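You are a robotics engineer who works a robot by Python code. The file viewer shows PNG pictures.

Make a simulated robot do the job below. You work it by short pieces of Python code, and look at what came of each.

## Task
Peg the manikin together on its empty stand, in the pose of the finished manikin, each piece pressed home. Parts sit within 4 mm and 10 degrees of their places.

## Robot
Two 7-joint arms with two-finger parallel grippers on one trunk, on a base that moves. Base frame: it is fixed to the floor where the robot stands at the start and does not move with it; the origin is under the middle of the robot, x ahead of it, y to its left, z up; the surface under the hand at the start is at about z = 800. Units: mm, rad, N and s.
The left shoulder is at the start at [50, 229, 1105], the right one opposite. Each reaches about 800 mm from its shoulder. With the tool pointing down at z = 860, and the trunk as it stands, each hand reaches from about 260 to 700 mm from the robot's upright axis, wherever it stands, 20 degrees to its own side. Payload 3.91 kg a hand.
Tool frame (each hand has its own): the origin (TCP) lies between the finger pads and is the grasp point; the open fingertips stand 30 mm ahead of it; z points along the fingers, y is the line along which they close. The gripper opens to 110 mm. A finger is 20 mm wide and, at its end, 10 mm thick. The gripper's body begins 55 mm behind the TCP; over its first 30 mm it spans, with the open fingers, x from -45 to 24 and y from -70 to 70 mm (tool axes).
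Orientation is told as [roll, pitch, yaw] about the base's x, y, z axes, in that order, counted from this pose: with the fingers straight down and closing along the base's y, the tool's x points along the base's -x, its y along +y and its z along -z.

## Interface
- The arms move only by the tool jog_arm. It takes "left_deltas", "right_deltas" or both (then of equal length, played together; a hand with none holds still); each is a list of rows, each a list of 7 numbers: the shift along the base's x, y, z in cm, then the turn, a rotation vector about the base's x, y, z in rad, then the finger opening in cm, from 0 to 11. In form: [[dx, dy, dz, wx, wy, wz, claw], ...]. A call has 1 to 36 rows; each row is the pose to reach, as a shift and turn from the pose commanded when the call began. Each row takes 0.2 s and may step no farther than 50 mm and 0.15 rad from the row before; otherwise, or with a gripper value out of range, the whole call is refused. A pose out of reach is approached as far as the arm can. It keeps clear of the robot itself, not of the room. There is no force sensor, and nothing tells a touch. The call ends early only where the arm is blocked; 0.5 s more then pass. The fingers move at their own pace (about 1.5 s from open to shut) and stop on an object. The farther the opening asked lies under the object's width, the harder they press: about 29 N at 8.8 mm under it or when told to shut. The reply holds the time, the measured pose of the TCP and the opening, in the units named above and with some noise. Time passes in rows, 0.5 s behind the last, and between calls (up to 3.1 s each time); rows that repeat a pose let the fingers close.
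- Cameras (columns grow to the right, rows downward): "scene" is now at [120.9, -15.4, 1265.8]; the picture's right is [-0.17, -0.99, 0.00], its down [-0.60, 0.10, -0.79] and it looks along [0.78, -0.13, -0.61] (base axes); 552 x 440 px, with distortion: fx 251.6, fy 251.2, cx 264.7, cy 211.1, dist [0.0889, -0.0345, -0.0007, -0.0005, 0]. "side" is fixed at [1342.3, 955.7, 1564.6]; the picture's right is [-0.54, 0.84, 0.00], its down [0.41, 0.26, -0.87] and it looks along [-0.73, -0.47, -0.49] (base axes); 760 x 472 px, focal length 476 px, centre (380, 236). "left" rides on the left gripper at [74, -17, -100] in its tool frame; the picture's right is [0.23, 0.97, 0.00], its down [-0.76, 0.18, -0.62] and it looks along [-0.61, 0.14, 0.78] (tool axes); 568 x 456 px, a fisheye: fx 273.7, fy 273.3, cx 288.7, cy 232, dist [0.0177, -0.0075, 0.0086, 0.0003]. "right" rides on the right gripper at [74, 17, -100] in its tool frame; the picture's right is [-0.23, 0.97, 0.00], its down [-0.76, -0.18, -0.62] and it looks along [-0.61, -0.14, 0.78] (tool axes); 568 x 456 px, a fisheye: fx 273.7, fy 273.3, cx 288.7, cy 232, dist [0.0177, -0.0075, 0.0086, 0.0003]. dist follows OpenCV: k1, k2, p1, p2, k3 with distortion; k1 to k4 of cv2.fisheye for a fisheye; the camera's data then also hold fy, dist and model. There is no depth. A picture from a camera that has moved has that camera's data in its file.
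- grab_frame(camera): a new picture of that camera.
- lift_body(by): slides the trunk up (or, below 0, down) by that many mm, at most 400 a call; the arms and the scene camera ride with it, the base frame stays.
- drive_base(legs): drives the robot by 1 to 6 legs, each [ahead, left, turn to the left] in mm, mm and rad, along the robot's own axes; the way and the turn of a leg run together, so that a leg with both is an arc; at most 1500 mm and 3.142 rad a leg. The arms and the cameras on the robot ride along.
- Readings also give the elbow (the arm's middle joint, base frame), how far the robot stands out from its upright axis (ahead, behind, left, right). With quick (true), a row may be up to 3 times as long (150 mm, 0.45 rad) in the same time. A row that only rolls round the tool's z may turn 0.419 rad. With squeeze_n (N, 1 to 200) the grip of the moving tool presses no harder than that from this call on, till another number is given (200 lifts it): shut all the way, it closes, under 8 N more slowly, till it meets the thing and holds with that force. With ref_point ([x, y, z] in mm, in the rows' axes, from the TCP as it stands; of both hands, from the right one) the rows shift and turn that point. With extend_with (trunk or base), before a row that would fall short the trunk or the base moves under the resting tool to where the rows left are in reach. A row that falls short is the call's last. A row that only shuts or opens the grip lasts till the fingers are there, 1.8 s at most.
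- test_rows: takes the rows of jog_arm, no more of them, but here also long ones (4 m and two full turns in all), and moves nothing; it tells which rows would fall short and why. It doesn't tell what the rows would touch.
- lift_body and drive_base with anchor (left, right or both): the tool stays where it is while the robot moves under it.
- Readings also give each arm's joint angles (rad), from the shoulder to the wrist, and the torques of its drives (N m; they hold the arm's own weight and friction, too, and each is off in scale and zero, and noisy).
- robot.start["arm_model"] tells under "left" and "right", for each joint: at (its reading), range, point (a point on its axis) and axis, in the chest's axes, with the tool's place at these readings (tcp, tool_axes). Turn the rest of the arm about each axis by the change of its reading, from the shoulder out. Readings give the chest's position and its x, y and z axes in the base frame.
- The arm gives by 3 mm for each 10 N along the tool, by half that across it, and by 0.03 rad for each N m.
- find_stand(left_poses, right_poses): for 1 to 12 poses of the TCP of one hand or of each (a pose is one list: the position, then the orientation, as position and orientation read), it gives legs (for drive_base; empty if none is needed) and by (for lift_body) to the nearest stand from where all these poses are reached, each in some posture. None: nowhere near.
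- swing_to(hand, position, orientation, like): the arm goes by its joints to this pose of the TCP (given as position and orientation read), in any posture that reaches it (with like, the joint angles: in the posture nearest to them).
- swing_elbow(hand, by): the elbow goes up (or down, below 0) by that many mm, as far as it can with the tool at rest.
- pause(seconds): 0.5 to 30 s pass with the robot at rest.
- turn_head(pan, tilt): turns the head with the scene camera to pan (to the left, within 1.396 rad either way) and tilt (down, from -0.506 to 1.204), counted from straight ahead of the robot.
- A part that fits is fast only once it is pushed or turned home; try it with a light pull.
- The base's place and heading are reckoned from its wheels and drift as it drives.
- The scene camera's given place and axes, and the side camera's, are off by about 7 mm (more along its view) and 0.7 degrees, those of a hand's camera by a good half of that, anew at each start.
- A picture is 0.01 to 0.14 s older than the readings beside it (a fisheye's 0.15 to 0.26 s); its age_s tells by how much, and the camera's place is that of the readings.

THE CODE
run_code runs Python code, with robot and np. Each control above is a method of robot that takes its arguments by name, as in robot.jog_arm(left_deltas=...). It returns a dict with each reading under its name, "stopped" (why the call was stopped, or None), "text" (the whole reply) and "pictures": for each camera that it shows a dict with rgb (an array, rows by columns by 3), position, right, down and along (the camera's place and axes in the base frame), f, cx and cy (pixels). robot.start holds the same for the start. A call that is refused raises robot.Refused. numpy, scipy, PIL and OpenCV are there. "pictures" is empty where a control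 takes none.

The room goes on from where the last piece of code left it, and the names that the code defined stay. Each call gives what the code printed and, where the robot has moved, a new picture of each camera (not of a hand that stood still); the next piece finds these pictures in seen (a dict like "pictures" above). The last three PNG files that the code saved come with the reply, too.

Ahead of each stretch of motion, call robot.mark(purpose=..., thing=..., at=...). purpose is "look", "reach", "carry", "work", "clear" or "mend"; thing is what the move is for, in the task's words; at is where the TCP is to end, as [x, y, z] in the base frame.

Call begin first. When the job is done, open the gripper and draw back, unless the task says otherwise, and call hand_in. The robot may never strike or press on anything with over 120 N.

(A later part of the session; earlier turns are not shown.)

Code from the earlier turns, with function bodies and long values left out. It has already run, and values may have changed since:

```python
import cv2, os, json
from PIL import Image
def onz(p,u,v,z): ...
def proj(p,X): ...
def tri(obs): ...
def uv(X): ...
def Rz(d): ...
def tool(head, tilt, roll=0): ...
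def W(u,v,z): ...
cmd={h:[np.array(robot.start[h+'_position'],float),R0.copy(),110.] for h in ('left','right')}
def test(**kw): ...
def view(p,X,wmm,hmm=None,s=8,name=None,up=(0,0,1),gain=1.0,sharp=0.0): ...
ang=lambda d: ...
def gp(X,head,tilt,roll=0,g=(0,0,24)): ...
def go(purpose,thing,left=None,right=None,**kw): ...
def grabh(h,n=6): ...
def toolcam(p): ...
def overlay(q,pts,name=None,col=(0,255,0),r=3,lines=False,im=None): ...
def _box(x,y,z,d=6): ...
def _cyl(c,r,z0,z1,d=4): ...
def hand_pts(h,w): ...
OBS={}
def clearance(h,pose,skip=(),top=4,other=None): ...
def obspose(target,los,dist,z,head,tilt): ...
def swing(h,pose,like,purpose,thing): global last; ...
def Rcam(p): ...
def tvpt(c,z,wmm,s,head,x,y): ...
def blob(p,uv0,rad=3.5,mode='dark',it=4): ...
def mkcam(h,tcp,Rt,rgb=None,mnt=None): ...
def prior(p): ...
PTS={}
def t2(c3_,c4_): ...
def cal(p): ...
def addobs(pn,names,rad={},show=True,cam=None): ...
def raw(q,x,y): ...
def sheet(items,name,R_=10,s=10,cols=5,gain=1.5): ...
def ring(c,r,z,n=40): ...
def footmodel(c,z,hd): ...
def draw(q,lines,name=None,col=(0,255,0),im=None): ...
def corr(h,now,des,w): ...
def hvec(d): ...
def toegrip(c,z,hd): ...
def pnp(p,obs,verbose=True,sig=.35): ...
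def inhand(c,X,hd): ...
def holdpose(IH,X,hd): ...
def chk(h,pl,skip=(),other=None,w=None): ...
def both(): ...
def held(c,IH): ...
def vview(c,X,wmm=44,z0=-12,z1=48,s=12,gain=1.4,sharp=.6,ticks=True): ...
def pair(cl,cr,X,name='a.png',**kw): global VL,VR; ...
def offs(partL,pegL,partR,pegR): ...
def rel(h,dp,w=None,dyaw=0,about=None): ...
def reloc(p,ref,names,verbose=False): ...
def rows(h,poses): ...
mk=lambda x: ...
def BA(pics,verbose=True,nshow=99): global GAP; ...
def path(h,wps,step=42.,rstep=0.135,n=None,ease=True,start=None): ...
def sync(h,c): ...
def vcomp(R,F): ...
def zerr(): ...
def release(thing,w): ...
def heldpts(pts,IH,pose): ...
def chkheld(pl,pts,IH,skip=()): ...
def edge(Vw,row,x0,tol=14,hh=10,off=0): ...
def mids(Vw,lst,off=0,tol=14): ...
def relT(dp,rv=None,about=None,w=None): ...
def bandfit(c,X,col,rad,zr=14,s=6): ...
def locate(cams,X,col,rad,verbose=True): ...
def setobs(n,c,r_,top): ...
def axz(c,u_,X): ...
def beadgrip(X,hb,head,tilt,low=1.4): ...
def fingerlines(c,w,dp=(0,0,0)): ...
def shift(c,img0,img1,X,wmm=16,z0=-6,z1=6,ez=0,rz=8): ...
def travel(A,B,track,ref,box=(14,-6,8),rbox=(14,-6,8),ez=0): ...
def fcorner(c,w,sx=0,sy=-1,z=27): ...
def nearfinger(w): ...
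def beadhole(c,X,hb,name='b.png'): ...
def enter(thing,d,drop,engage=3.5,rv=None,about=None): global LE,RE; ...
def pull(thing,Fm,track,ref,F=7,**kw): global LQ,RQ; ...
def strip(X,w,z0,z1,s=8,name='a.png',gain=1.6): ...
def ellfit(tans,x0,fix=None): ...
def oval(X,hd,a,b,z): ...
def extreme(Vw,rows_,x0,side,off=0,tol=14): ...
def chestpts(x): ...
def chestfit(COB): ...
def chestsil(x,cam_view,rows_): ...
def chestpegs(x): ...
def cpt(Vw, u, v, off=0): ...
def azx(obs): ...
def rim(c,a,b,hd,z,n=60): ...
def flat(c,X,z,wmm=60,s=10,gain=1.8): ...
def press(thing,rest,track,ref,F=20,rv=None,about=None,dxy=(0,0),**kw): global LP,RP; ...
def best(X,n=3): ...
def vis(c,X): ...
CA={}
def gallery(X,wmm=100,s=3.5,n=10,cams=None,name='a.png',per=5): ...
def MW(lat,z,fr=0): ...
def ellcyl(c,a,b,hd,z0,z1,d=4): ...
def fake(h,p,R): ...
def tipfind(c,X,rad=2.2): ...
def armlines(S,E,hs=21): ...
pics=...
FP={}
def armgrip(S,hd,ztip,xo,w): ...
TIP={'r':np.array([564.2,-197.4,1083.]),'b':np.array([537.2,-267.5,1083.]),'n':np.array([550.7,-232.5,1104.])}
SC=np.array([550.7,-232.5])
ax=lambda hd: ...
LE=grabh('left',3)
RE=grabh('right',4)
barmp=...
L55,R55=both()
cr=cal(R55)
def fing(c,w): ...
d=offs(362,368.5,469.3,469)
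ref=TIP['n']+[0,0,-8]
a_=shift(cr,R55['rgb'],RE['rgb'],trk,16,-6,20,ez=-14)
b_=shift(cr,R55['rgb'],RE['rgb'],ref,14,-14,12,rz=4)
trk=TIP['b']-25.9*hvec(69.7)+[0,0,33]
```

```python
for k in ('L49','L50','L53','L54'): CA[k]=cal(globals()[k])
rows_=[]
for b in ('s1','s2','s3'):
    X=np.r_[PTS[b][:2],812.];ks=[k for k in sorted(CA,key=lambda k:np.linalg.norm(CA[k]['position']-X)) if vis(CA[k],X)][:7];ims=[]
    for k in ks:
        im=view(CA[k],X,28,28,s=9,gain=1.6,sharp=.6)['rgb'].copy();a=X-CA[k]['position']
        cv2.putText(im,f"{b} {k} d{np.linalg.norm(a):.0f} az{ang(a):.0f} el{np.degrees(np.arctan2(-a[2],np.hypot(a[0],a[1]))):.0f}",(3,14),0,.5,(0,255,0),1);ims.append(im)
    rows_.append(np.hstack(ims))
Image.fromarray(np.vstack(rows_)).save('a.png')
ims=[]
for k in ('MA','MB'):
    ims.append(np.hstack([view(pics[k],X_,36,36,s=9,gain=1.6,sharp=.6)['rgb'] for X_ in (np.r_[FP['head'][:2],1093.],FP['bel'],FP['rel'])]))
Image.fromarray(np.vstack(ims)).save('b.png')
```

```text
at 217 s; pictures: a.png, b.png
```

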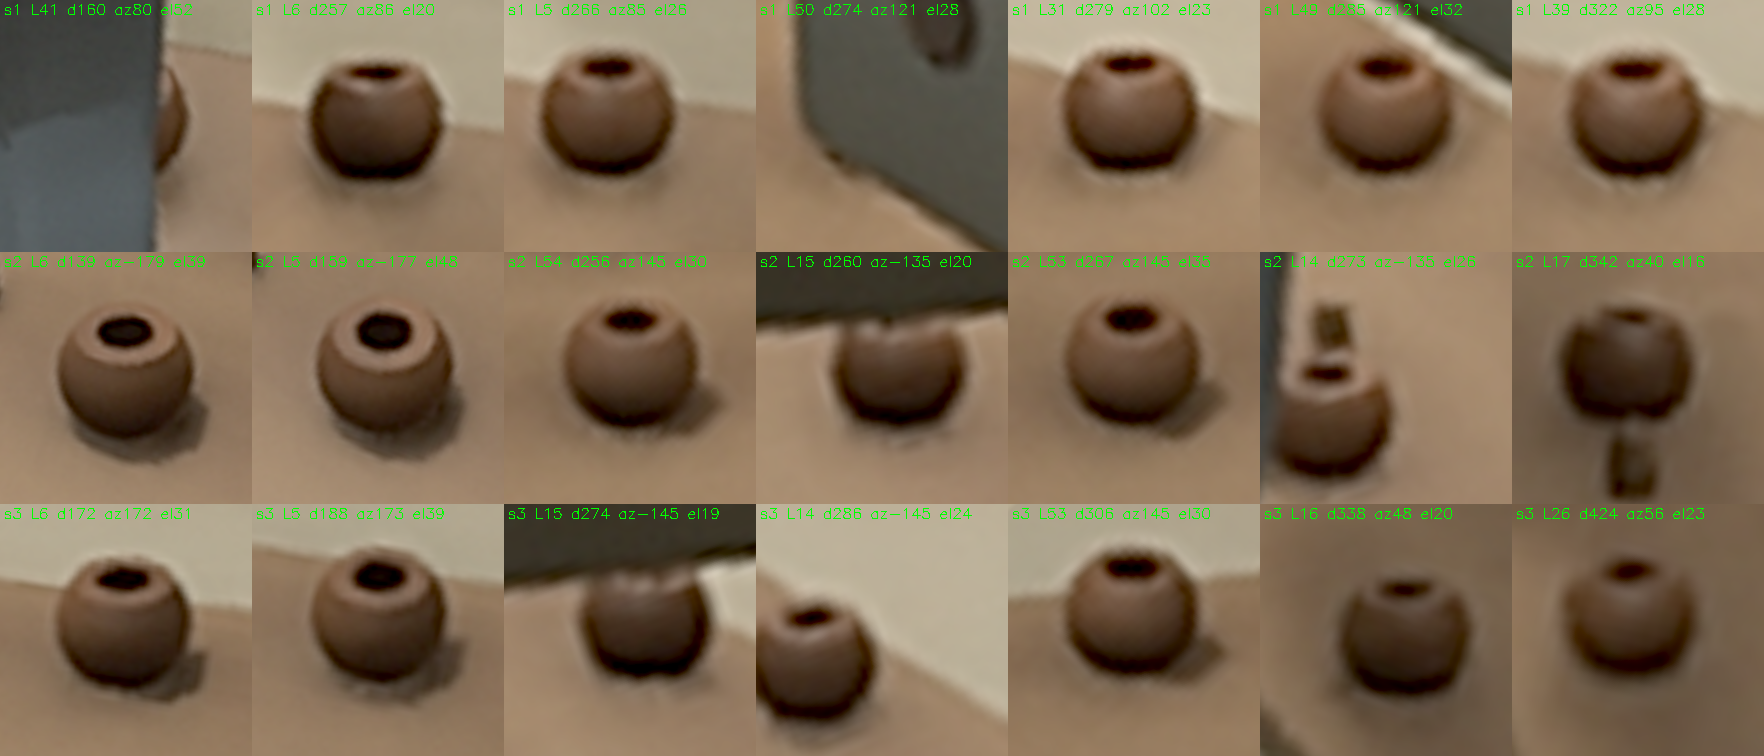

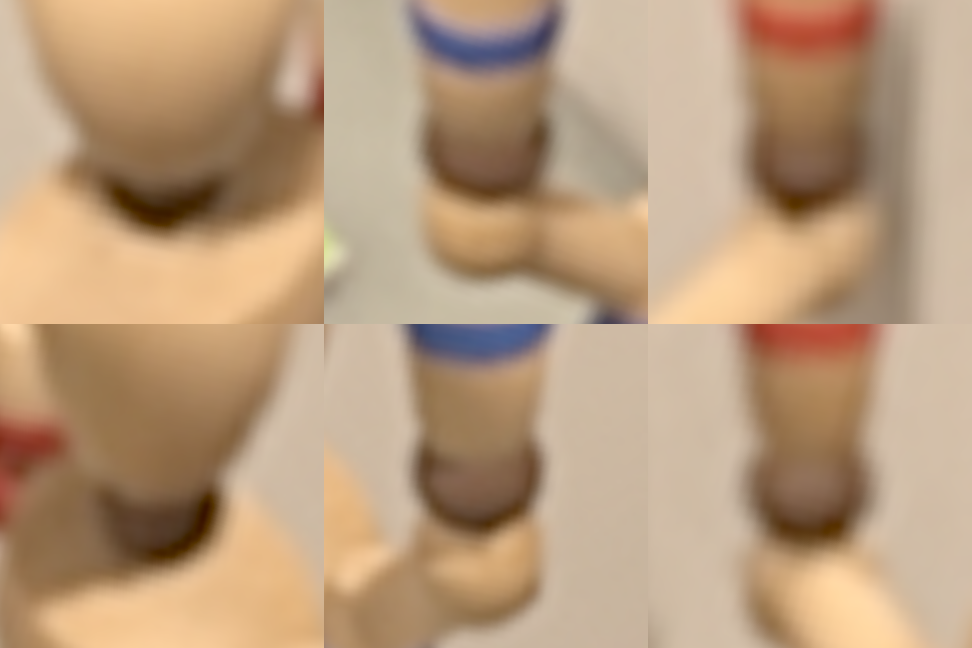

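```python
BS=TIP['b']-[0,0,8.5]
OBS['buaS']=barmp@Rz(69.7).T+BS
HB=11.6
def bgrip(X,hd=69.65,xo=3.0,w=30,low=1.5):
    R=tool(hd,0);return (np.array([X[0],X[1],X[2]+low+30])-R[:,0]*xo,R,w)
def holes(b,ks):
    obs=[]
    for k in ks:
        c=CA[k];X=np.r_[PTS[b][:2],806.1+HB];D=np.linalg.norm(X-c['position']);obs.append((c,*blob(c,proj(c,X)[0],max(2.5,3.3*274/D),it=6)))
    X,e=tri(obs);print(b,uv(X),e);return X
B3=holes('s3',['L6','L5','L53']);B2=holes('s2',['L6','L5','L53','L54']);B1=holes('s1',['L6','L5','L31','L49','L39'])
G=bgrip(np.r_[B3[:2],806.1]);H=(G[0]+[0,0,20],G[1],30)
p0,R0_,_=cmd['left'];st=[p0,R0_,34]
wps=[(p0+[0,0,55],R0_,34),(p0+[45,130,62],G[1],32),(H[0]+[-12,-40,150],G[1],30),(H[0]+[0,0,35],G[1],30),H]
pl=path('left',wps,start=st)+[H,H]
print(len(pl),chk('left',pl[1:],skip=('s3',),other=cmd['right']),clearance('left',G))
print(test(left=pl))
```

```text
s3 [579.  284.8 819. ] [0.7, 0.2, 0.5]
s2 [624.  276.8 818.9] [0.8, 0.3, 0.6, 0.1]
s1 [653.  549.6 818.3] [1.1, 1.3, 0.4, 0.3, 0.5]
20 [(16.1, 16, 'fingers', 's2'), (16.1, 17, 'fingers', 's2'), (16.1, 18, 'fingers', 's2'), (18.1, 15, 'fingers', 's2')] [(1.6, 'fingers', 'board level'), (7.0, 'fingers', 's3'), (12.9, 'fingers', 's2'), (61.6, 'body', 'rhand')]
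every row is in reach
at 217 s; pictures: scene, side
```

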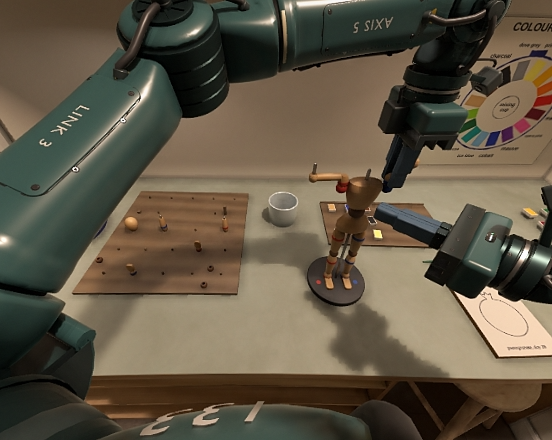

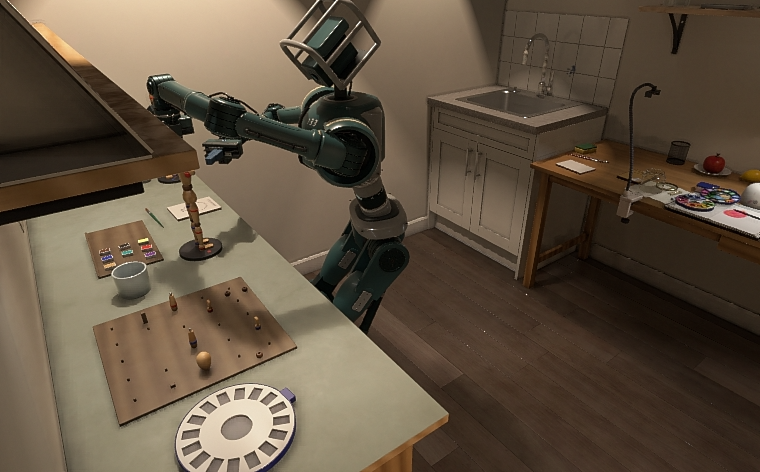

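```python
release('blue upper arm',34)
L56,R56=both()
r=go('reach','neck ball',left=pl)
L57,R57=both();c57=cal(L57);CA['L57']=c57
B3=holes('s3',['L6','L5','L53','L57']);B2=holes('s2',['L6','L5','L53','L54','L57'])
K=beadhole(c57,np.r_[B3[:2],B3[2]-HB],HB,name='b.png')
Vr=vview(cal(R57),MW(5,1100),170,-45,50,s=8,gain=1.3);Image.fromarray(Vr['im']).save('a.png')
```

```text
left at [ 535.5 -270.8 1112.2] err [-1.2 -0.6  0.9] rot [0.14, -0.01, -0.29] w 33.7 chest z 1148.9 t 217.7
 hand sprang by 3.1
left at [643.5  61.1 857.1] err [-0.2 -0.  -0.5] rot [-0.06, -0.16, 0.08] w 30.8 chest z 1147.8 t 221.8
s3 [578.3 284.7 818.5] [0.7, 0.1, 0.6, 0.1]
s2 [623.7 276.7 818.6] [0.7, 0.3, 0.6, 0.3, 0.4]
hole found [-0.1  0.  11.6]
at 222 s; pictures: scene, left, side, b.png, a.png
```

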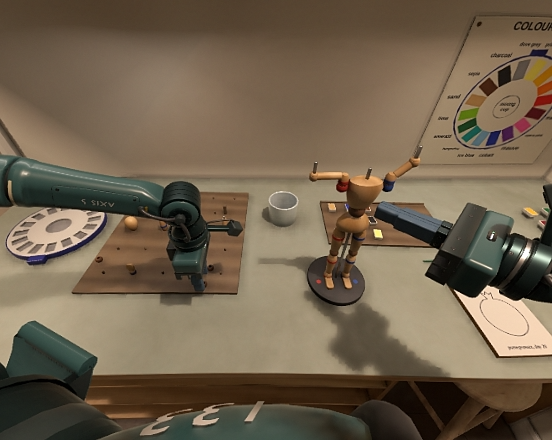

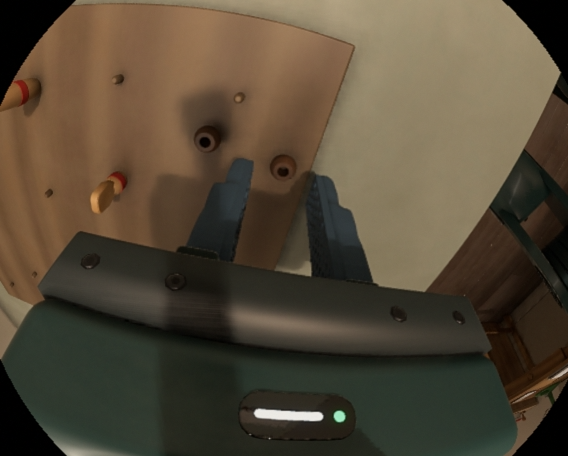

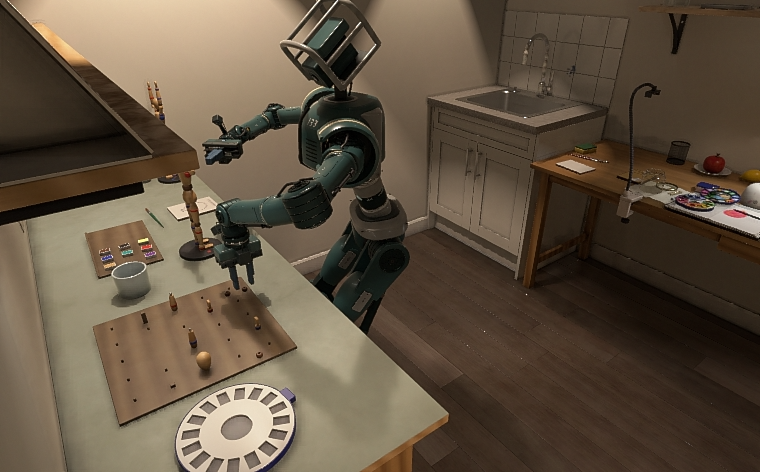

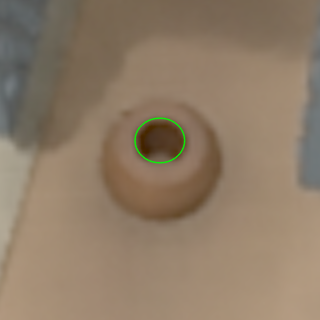

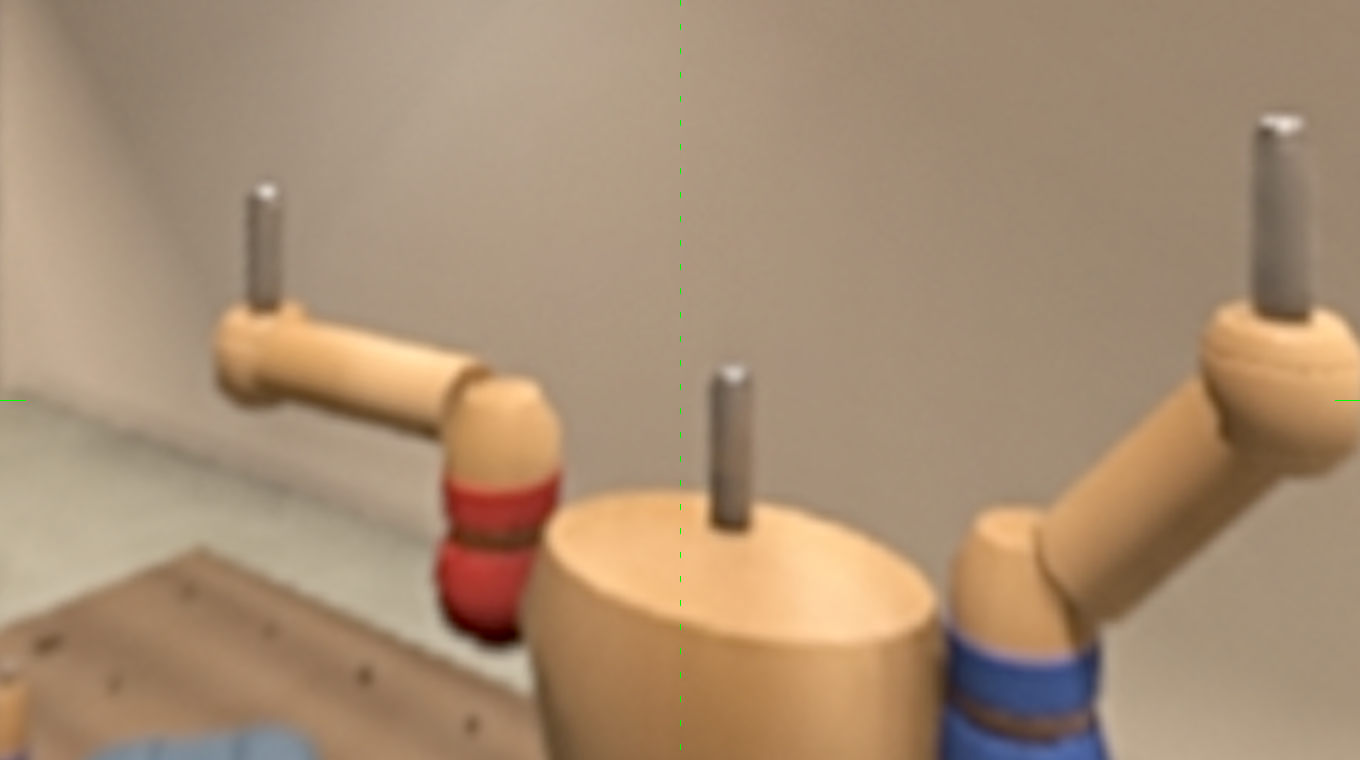

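```python
def gripbead(c,K,thing,hd=69.65,xo=3.0,low=1.5):
    G=bgrip(K,hd,xo,low=low);dp=G[0]-c['tcp'];print('down by',dp)
    a=rel('left',dp,w=24)
    go('reach',thing,left=[rel('left',dp*[1,1,.6],w=27),a,a,(a[0],a[1],0)])
    L_=grabh('left');c2=cal(L_);print(c2['tcp']-G[0])
    zt=c2['tcp'][2]-G[0][2]
    X=c2['tcp']+c2['Rt']@np.array([xo,0,30+low+zt*.5])
    K2=beadhole(c2,X,HB,name='a.png');I=inhand(c2,K2,hd);print('in hand',I[0]);return L_,c2,I
L58,c58,IH=gripbead(c57,K,'neck ball')
```

```text
down by [ -0.6  -0.1 -18.2]
left at [644.1  60.7 839.5] err [ 1.  -0.3  0.1] rot [-0.06, -0.16, 0.08] w 14.3 chest z 1147.8 t 223.3
[ 0.4 -0.1  0.9]
hole found [-0.4 -0.4 11.6]
in hand [ 3.5  0.3 32. ]
at 223 s; pictures: scene, left, side, a.png
```

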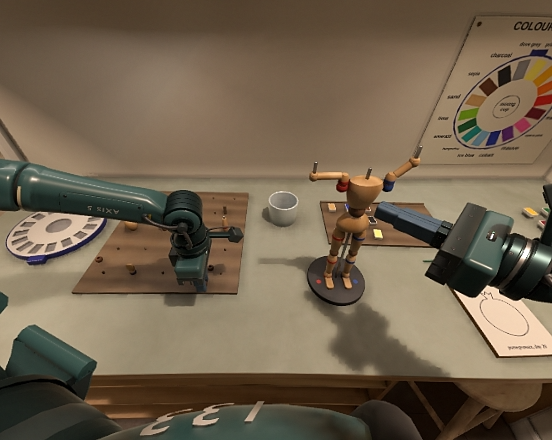

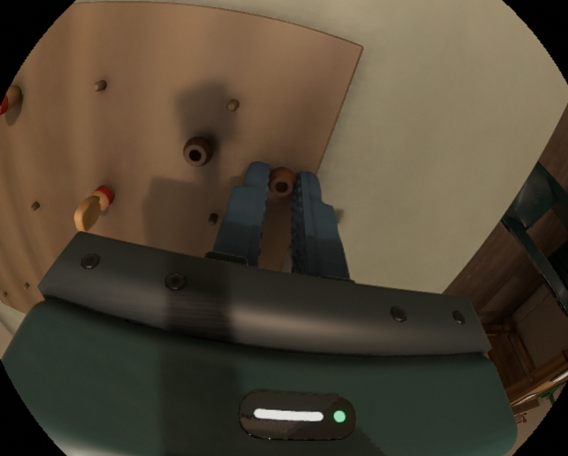

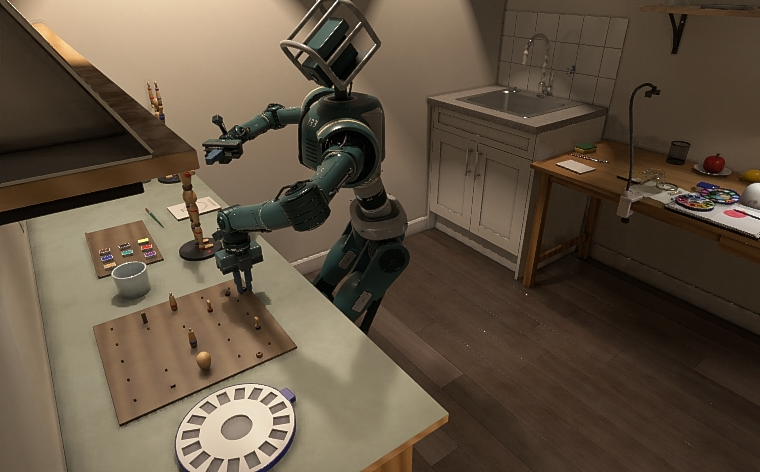

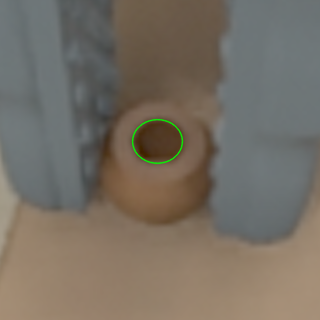

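```python
beadp=_cyl((0,0),7.4,0,11.6,3)
def carryplan(IH,tip,gap,hd,zover,pts,skip,lift=16,w=14,mid=None):
    hp,hR=holdpose(IH,tip+[0,0,gap],hd);hv=(hp,hR,0);p0,R0_,_=cmd['left']
    a=uv(p0);b=uv(hp)
    mid=mid or [W(.6*a[0]+.4*b[0],max(.75*a[1]+.25*b[1],min(a[1],235)),.45*a[2]+.55*zover),W(b[0]+.1*(a[0]-b[0]),b[1]+.3*(a[1]-b[1]),zover)]
    wps=[(p0+[0,0,lift],R0_,0)]+[(m,hR,0) for m in mid]+[(W(b[0],b[1]+8,max(zover-6,b[2]+22)),hR,0),(hp+[0,0,12],hR,0),hv]
    pl=path('left',wps)+[hv,hv]
    print(len(pl),chk('left',pl[1:],skip=skip,other=cmd['right'],w=w),chkheld(pl[1:-4],pts,IH,skip=skip));return pl
pl=carryplan(IH,TIP['n'],10,69.65,1180,beadp,('s3',))
r=go('carry','neck ball',left=pl);OBS.pop('s3')
L59,R59=both();cl=cal(L59);cr=cal(R59)
pair(cl,cr,TIP['n'],wmm=60,z0=-28,z1=40,s=11,gain=1.6);print(held(cl,IH))
```

```text
17 [(13.0, 13, 'fingers', 'neckpeg'), (13.0, 14, 'fingers', 'neckpeg'), (13.0, 15, 'fingers', 'neckpeg'), (16.3, 12, 'fingers', 'neckpeg')] [(29.1, 11, 'neckpeg'), (30.9, 8, 'ruaS'), (33.2, 9, 'ruaS'), (42.4, 10, 'neckpeg')]
left at [ 553.1 -229.1 1144.9] err [ 1.   0.2 -1.1] rot [0.02, -0.03, -0.03] w 14.3 chest z 1150.4 t 226.8
views: centre columns 330.0 990.0 row 440 sight 80.3 12.8
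(array([ 551.1, -232.4, 1112.9]), 69.6)
at 227 s; pictures: scene, left, side, a.png
```

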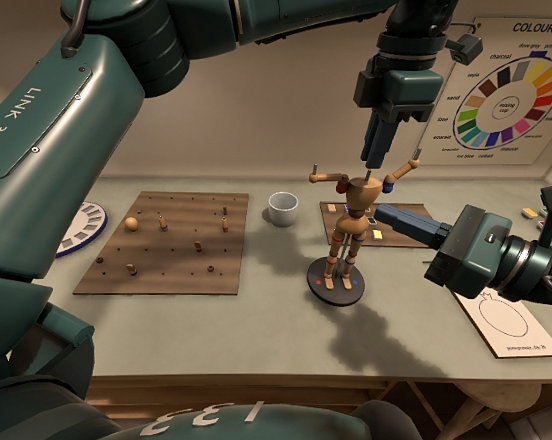

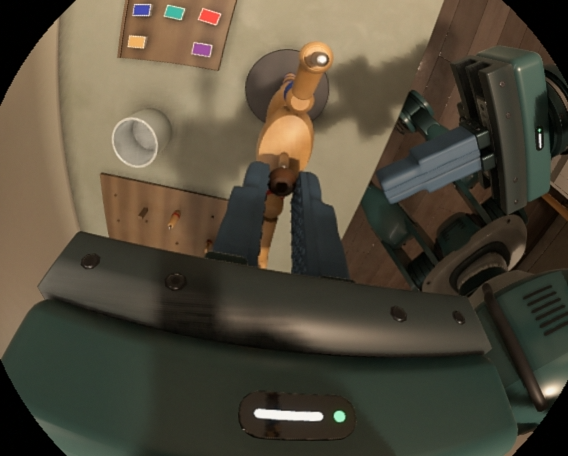

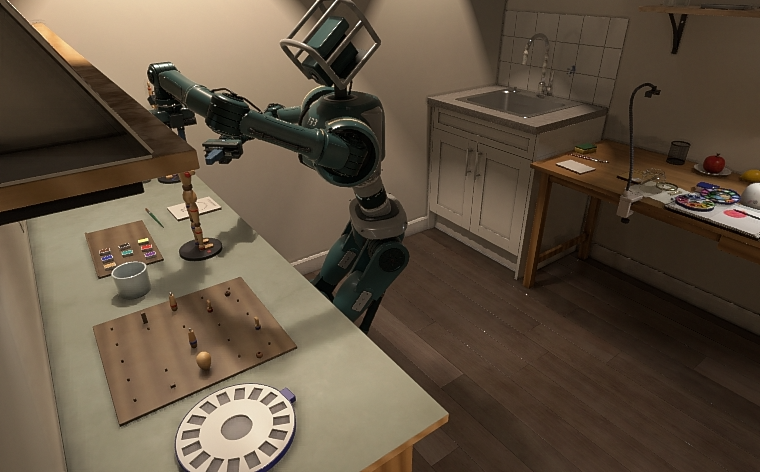

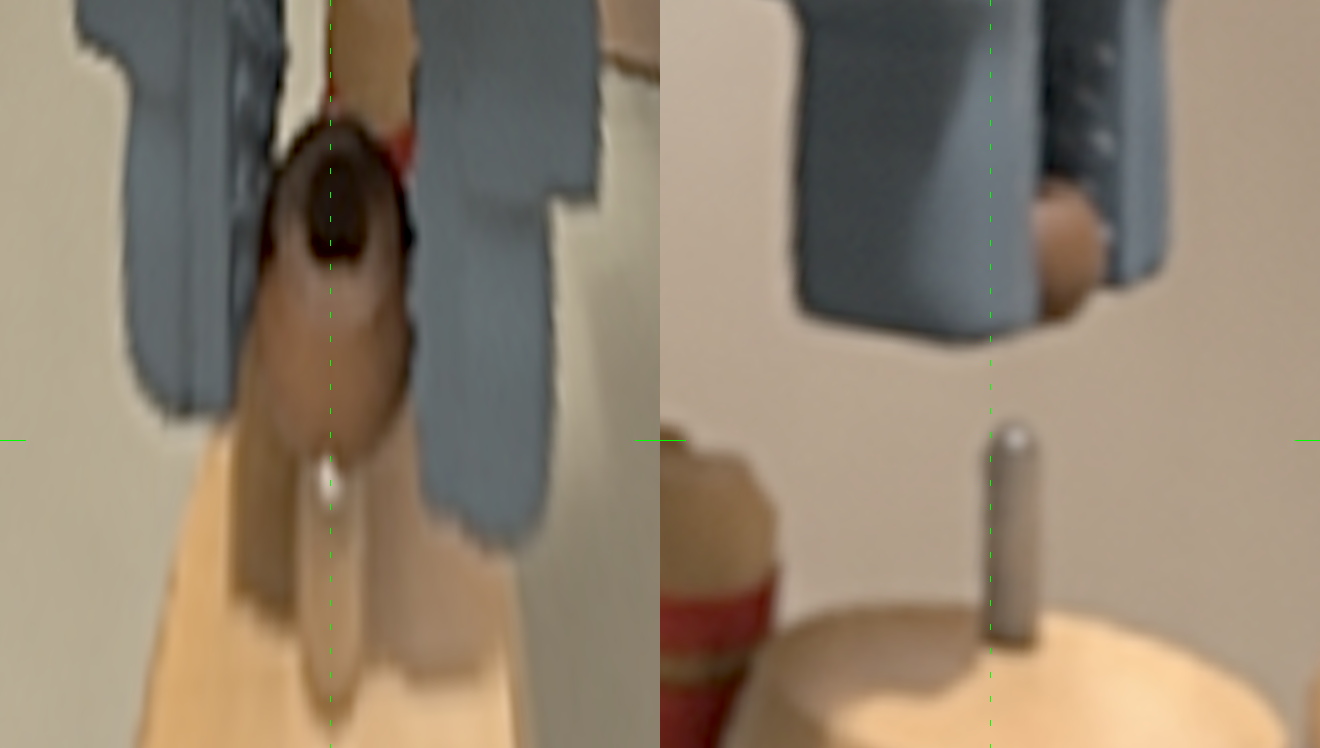

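```python
print(edge(VR,250,1104,10,off=660));mR=mids(VR,[(480,983,1041),(560,982,1040)],off=660,tol=10);mL=mids(VL,[(210,305,367),(560,297,362),(650,299,360)],tol=10)
d=offs(336,330,1021,1011.5);print(d)
e=enter('neck ball',d,10.2,engage=3.5)
trk=TIP['n']+[0,-4,12];ref=MW(37.5,1085)
print(shift(cr,R59['rgb'],RE['rgb'],trk+[0,0,8],22,-8,10,ez=-13),shift(cr,R59['rgb'],RE['rgb'],ref,14,-14,12,rz=4))
pair(cal(LE),cal(RE),TIP['n'],wmm=60,z0=-28,z1=40,s=11,gain=1.6)
```

```text
1106.0179230010365
row 480: 984.0 1040.0 mid 1012.0 width 5.1
row 560: 982.8 1038.8 mid 1010.8 width 5.1
row 210: 304.3 366.3 mid 335.3 width 5.6
row 560: 297.1 362.2 mid 329.6 width 5.9
row 650: 298.9 358.8 mid 328.9 width 5.4
[ 0.4 -0.8  0. ]
left at [ 552.1 -228.5 1133.2] err [ 0.4 -0.   0.9] rot [0.02, -0.03, -0.03] w 14.3 chest z 1149.9 t 228.1
 entry lag [-0.6 -0.2  2. ] [14.79, 1.87, 5.52, -2.66, -0.04, 0.27, 0.06]
(-1.27, -13.03, 0.99) (-0.12, 0.1, 0.98)
views: centre columns 330.0 990.0 row 440 sight 79.6 12.8
at 228 s; pictures: scene, left, side, a.png
```

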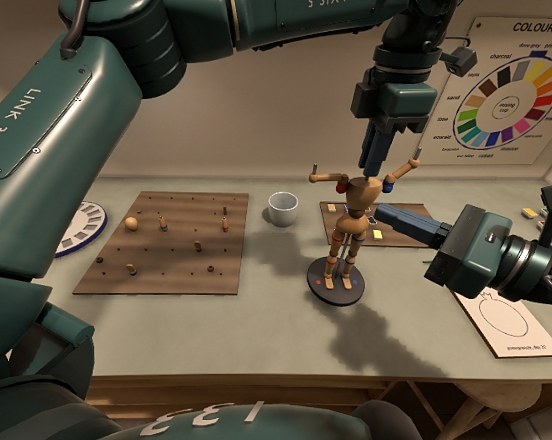

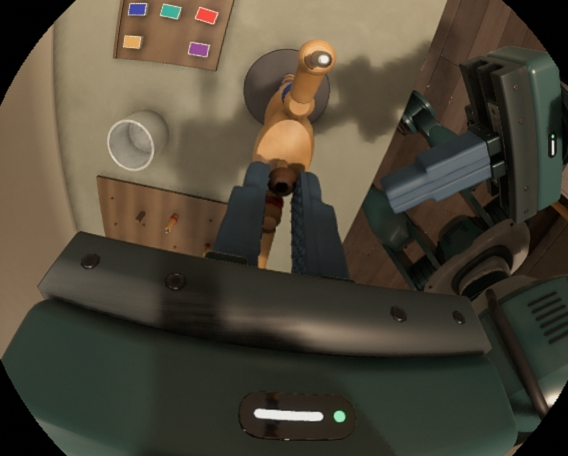

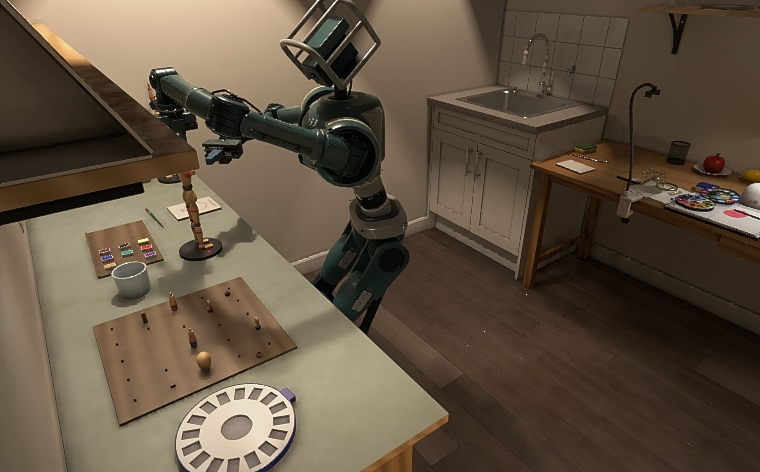

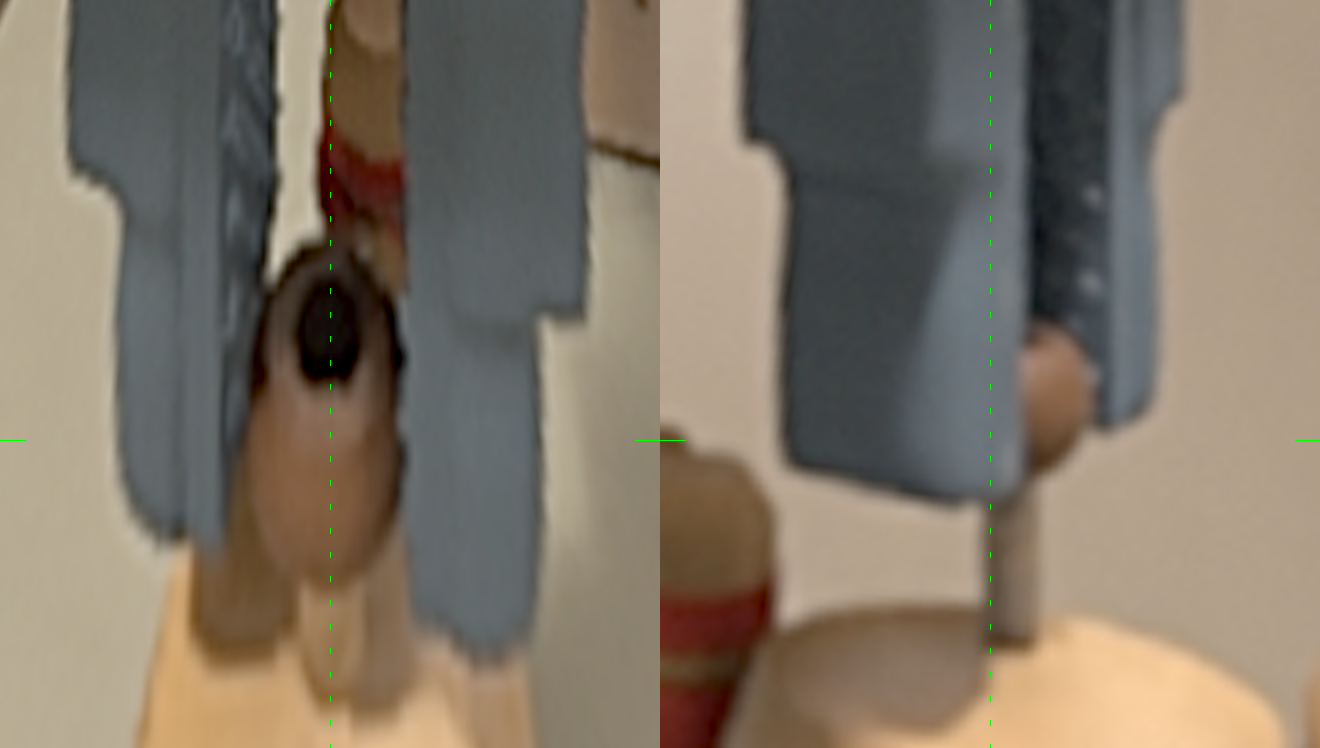

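```python
Fm,dz=press('neck ball',15.9,trk-[0,0,5],ref,F=13,box=(22,-2,14),rbox=(14,-14,12))
pair(cal(LP),cal(RP),TIP['n'],wmm=60,z0=-32,z1=28,s=11,gain=1.6)
```

```text
left at [ 552.  -229.  1117.3] err [ 0.3 -0.5  4.8] rot [-0.11, -0.05, 0.02] w 14.3 chest z 1150.0 t 229.4
  part (0.9, -16.64, 0.91) reference (0.45, -0.29, 0.98) -> moved up -16.35
 pressed: part -16.4 hand -15.9 of -15.9 force about 11 [12.36, 1.26, 3.99, -1.83, -0.03, 0.04, 0.12]
views: centre columns 330.0 990.0 row 308 sight 79.9 12.7
at 229 s; pictures: scene, left, side, a.png
```

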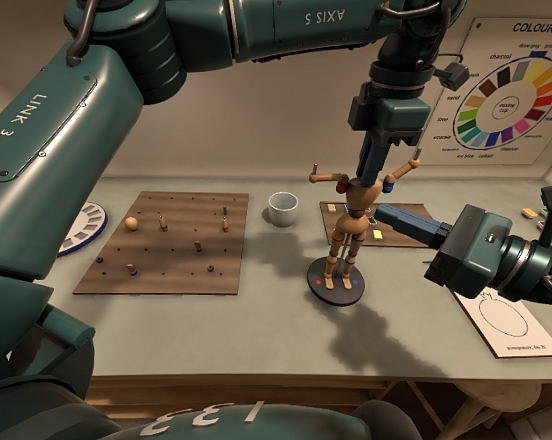

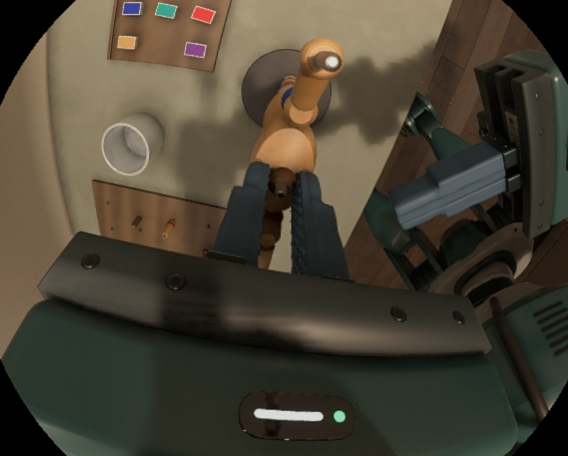

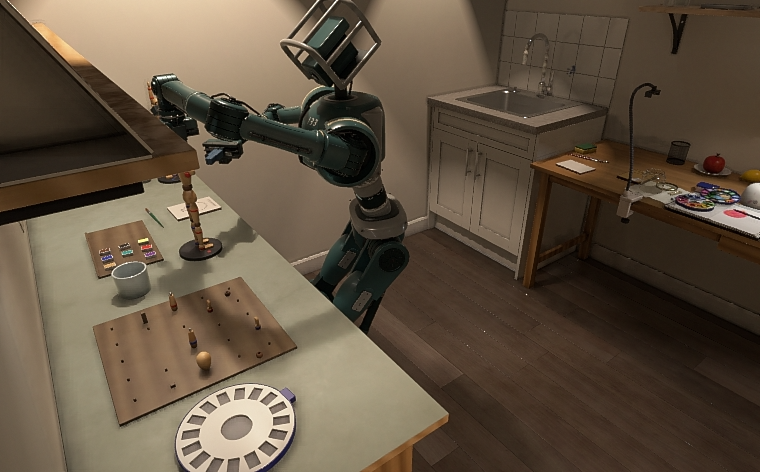

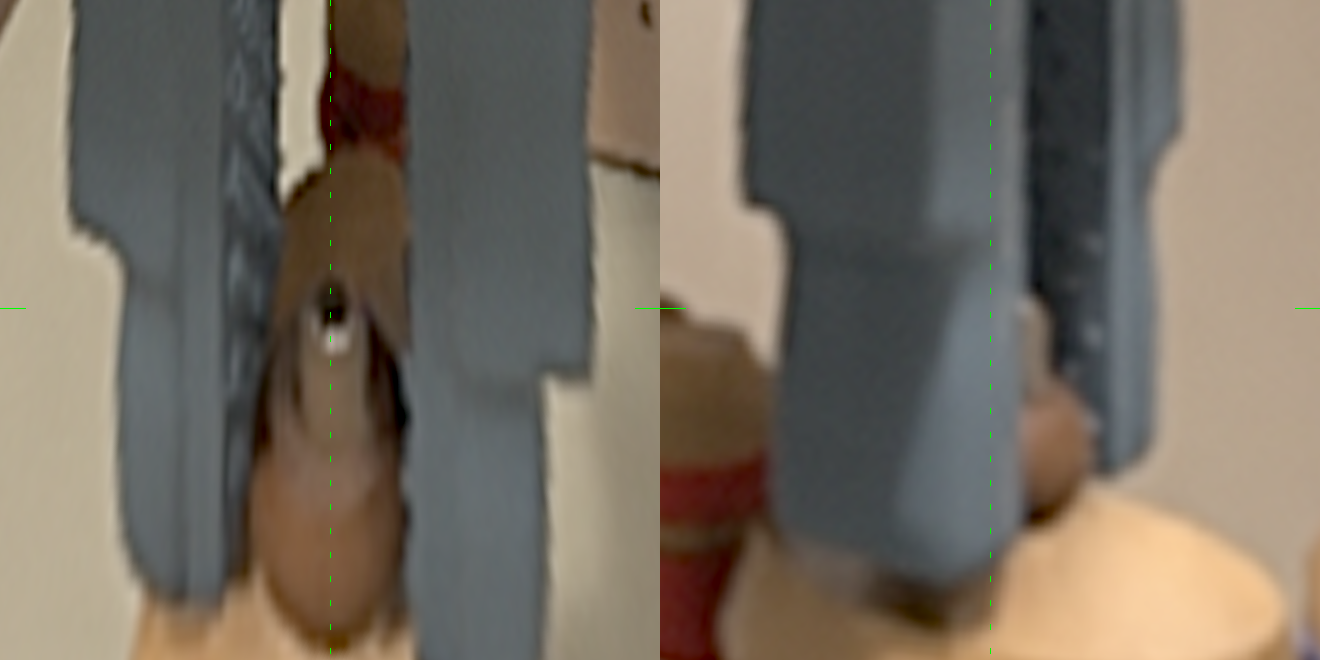

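```python
for k in ('L57','L58'): CA[k]=cal(globals()[k])
print(gallery(W(760,508,830),wmm=70,s=5,n=15))
```

```text
['L41', 'L50', 'L49', 'L31', 'L34', 'L28', 'L27', 'L39', 'L54', 'L53', 'L4', 'L58', 'L57', 'L3', 'L17']
at 229 s; pictures: a.png
```

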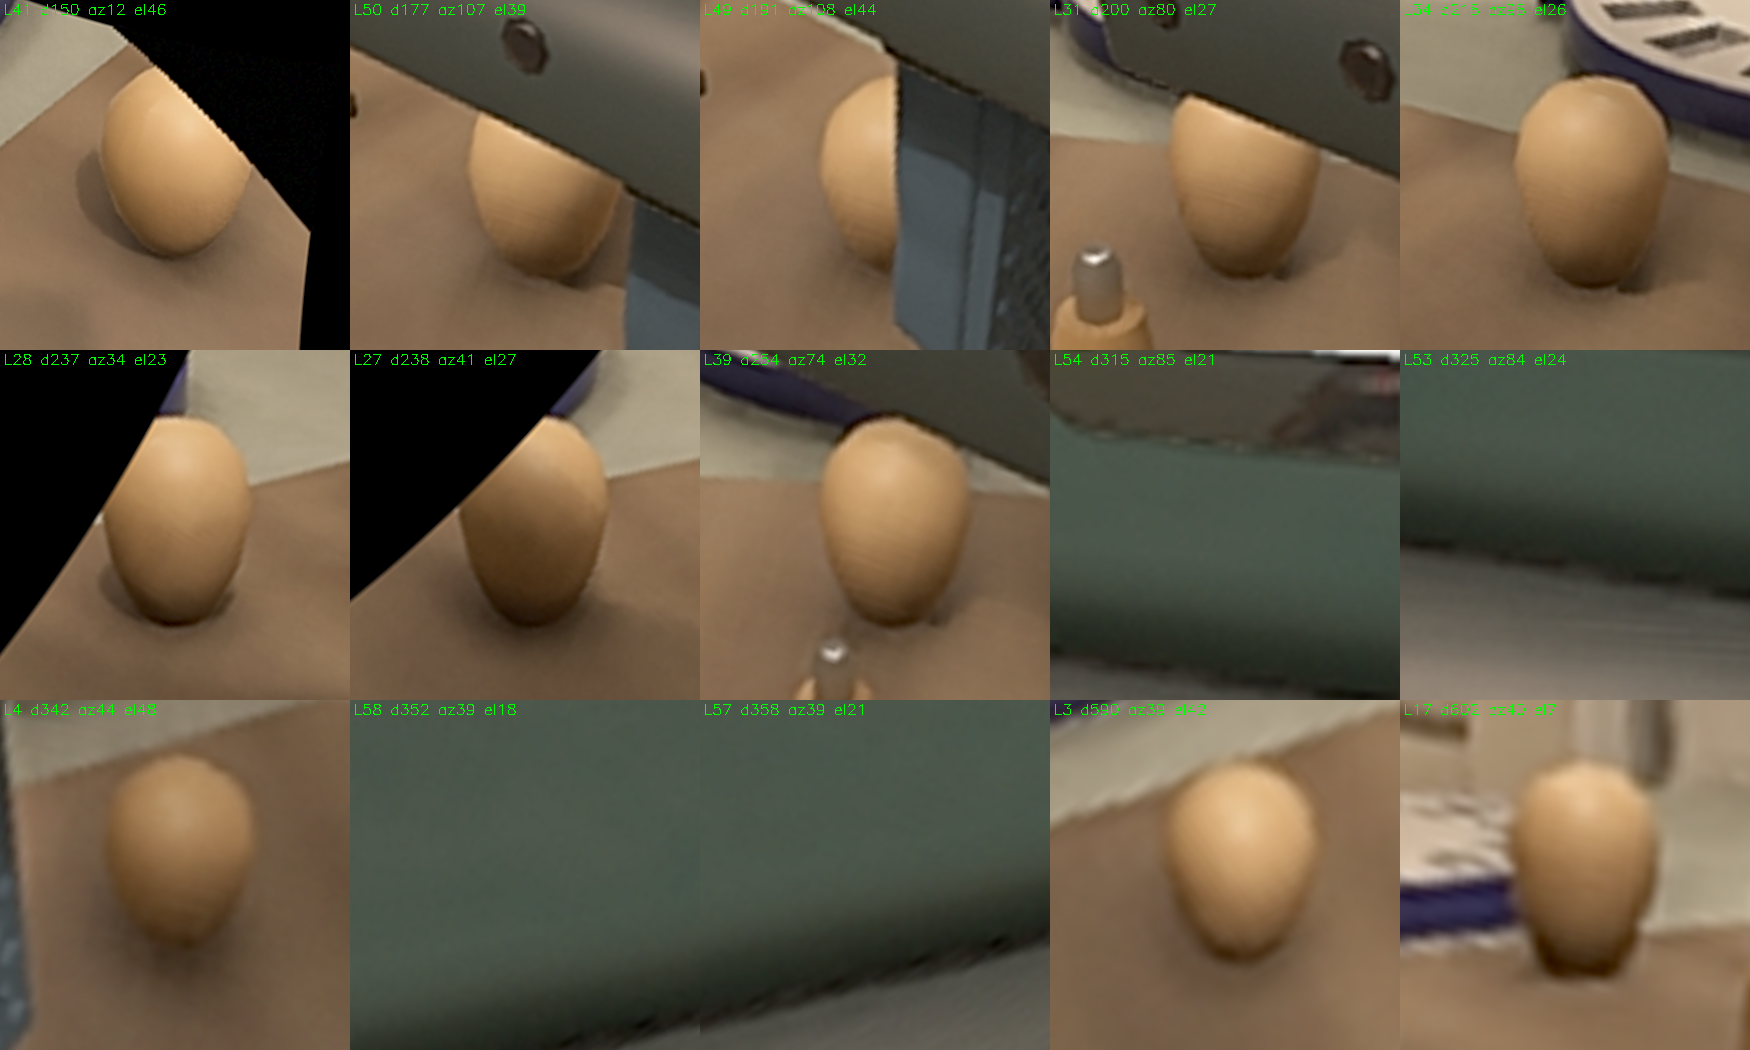

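```python
X=W(760,508,830);cols={'L41':(176,150),'L31':(194.5,155),'L34':(192.5,160),'L28':(177.5,150),'L27':(183.5,155),'L39':(195.5,155),'L50':(195.5,165)}
ob=[(view(CA[k],X,70,70,s=5),*c) for k,c in cols.items()];HX,e=tri(ob);print(uv(HX),e,uv(np.r_[azx(ob),0]))
HX=np.r_[azx(ob),806.4]
OBS['neckball']=_cyl(SC,7.4,1085,1096.5,3)
R_=tool(69.65,0);G=(np.r_[HX[:2],824+30],R_,50);H=(G[0]+[0,0,30],R_,50)
un=rel('left',[0,0,4.0]);st=[un[0],un[1],30];p0=un[0]
wps=[(p0+[0,0,48],R_,34),(p0+[70,105,55],R_,42),(H[0]+[-45,-55,130],R_,50),(H[0]+[0,0,30],R_,50),H]
pl=path('left',wps,start=st)+[H,H]
print(len(pl),chk('left',pl[1:],skip=('head',),other=cmd['right']),clearance('left',G))
go('clear','neck ball',left=[un,(un[0],un[1],30)])
r=go('reach','head',left=pl)
L60,R60=both();c60=cal(L60);CA['L60']=c60
def egg(X): return [ring(X,r_,X[2]+z) for z,r_ in ((0,7),(10,12),(26,15),(36,11.5))]
q=view(c60,HX+[0,0,22],70,70,s=10,gain=1.4,sharp=.6);im=draw(q,egg(HX))
Vr=vview(cal(R60),TIP['n'],70,-35,35,s=10,gain=1.3);Image.fromarray(np.hstack([im,Vr['im']])).save('a.png')
```

```text
[763.3 510.3 833.2] [0.4, 0.4, 0.5, 1.0, 0.5, 0.7, 0.4] [763.3 510.4   0. ]
23 [(24.4, 2, 'fingers', 'ruaS'), (35.0, 0, 'fingers', 'neckpeg'), (36.0, 3, 'fingers', 'ruaS'), (43.1, 1, 'fingers', 'ruaS')] [(5.8, 'fingers', 'head'), (18.0, 'fingers', 'board level'), (58.0, 'body', 'head'), (69.9, 'body', 'bfore')]
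left at [ 552.  -228.8 1117.2] err [ 0.3 -0.3  0.7] rot [-0.11, -0.05, 0.02] w 30.1 chest z 1149.9 t 230.1
left at [896.9 203.2 883.2] err [ 1.4  0.2 -0.8] rot [0.18, -0.01, -0.04] w 50.0 chest z 1152.6 t 234.8
at 235 s; pictures: scene, left, side, a.png
```

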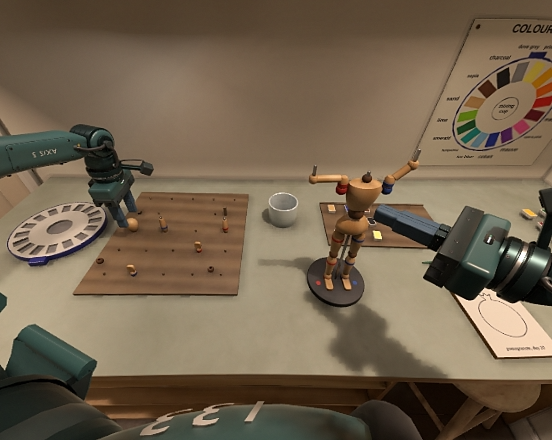

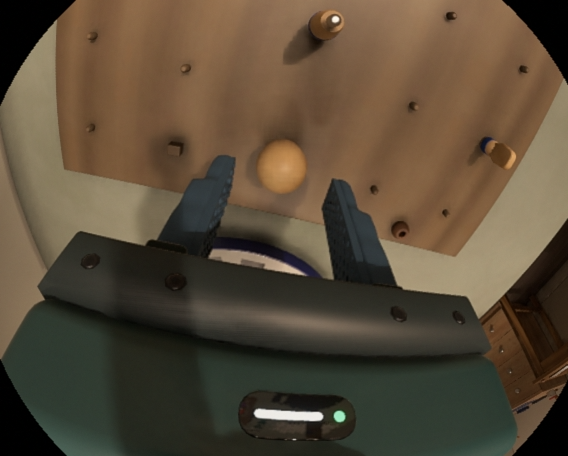

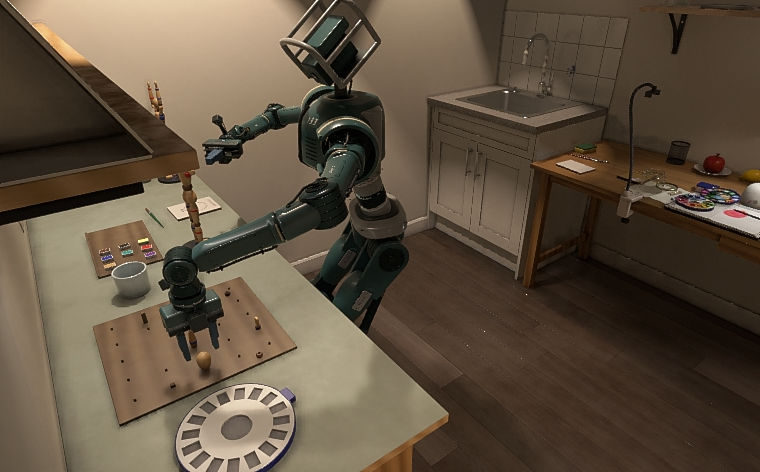

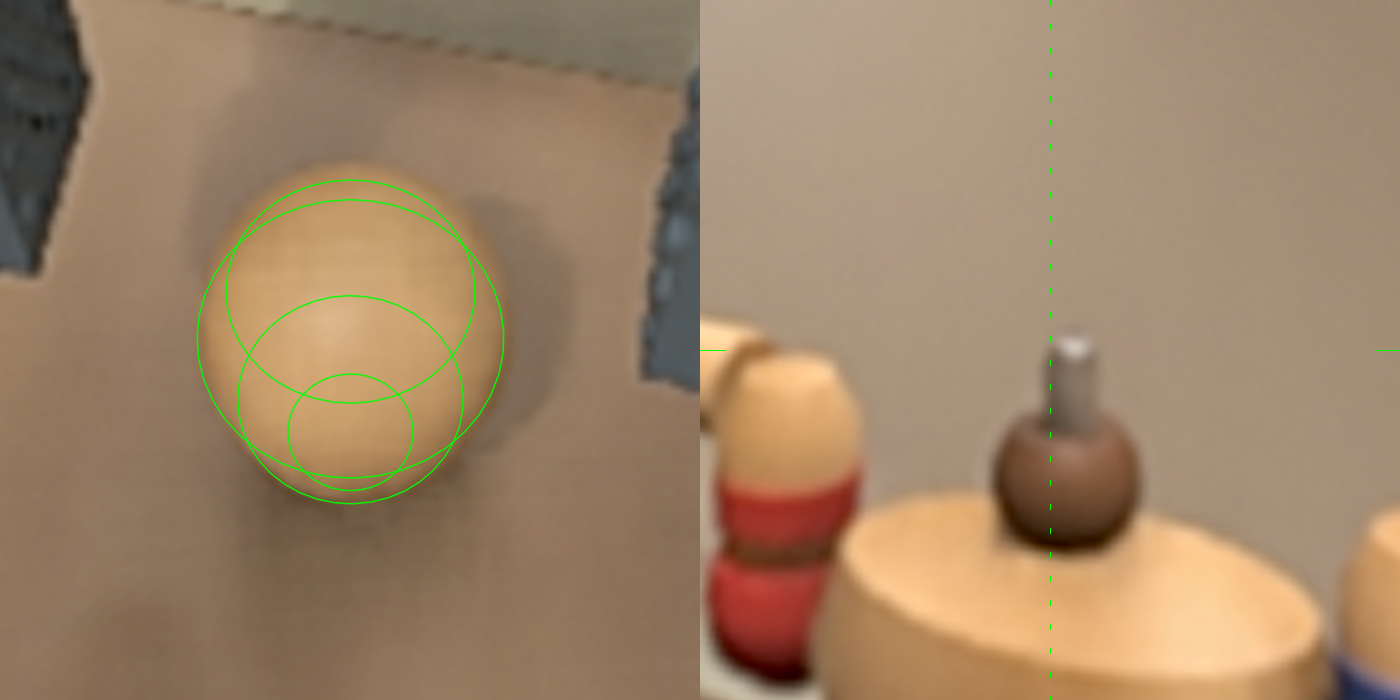

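```python
HX2=HX+np.r_[(onz(q,355,332,832.4)-onz(q,350.5,338,832.4))[:2],0];print(HX2-HX)
dp=np.r_[HX2[:2],854]-c60['tcp'];print(dp)
a=rel('left',dp,w=42)
r=go('reach','head',left=[rel('left',dp*[1,1,.55],w=46),a,a,(a[0],a[1],0)])
L61=grabh('left');c61=cal(L61);CA['L61']=c61
q=view(c61,HX+[0,0,22],70,70,s=10,gain=1.5,sharp=.6);draw(q,egg(HX2),'a.png');print(c61['Rt'].T@(HX2-c61['tcp']))
```

```text
[0.5 0.6 0. ]
[ -0.1  -0.2 -29.1]
left at [895.9 202.6 853.2] err [ 0.6 -0.2 -1.7] rot [0.18, -0.01, -0.04] w 28.4 chest z 1152.6 t 236.4
[-1.1  0.1 47.3]
at 236 s; pictures: scene, left, side, a.png
```

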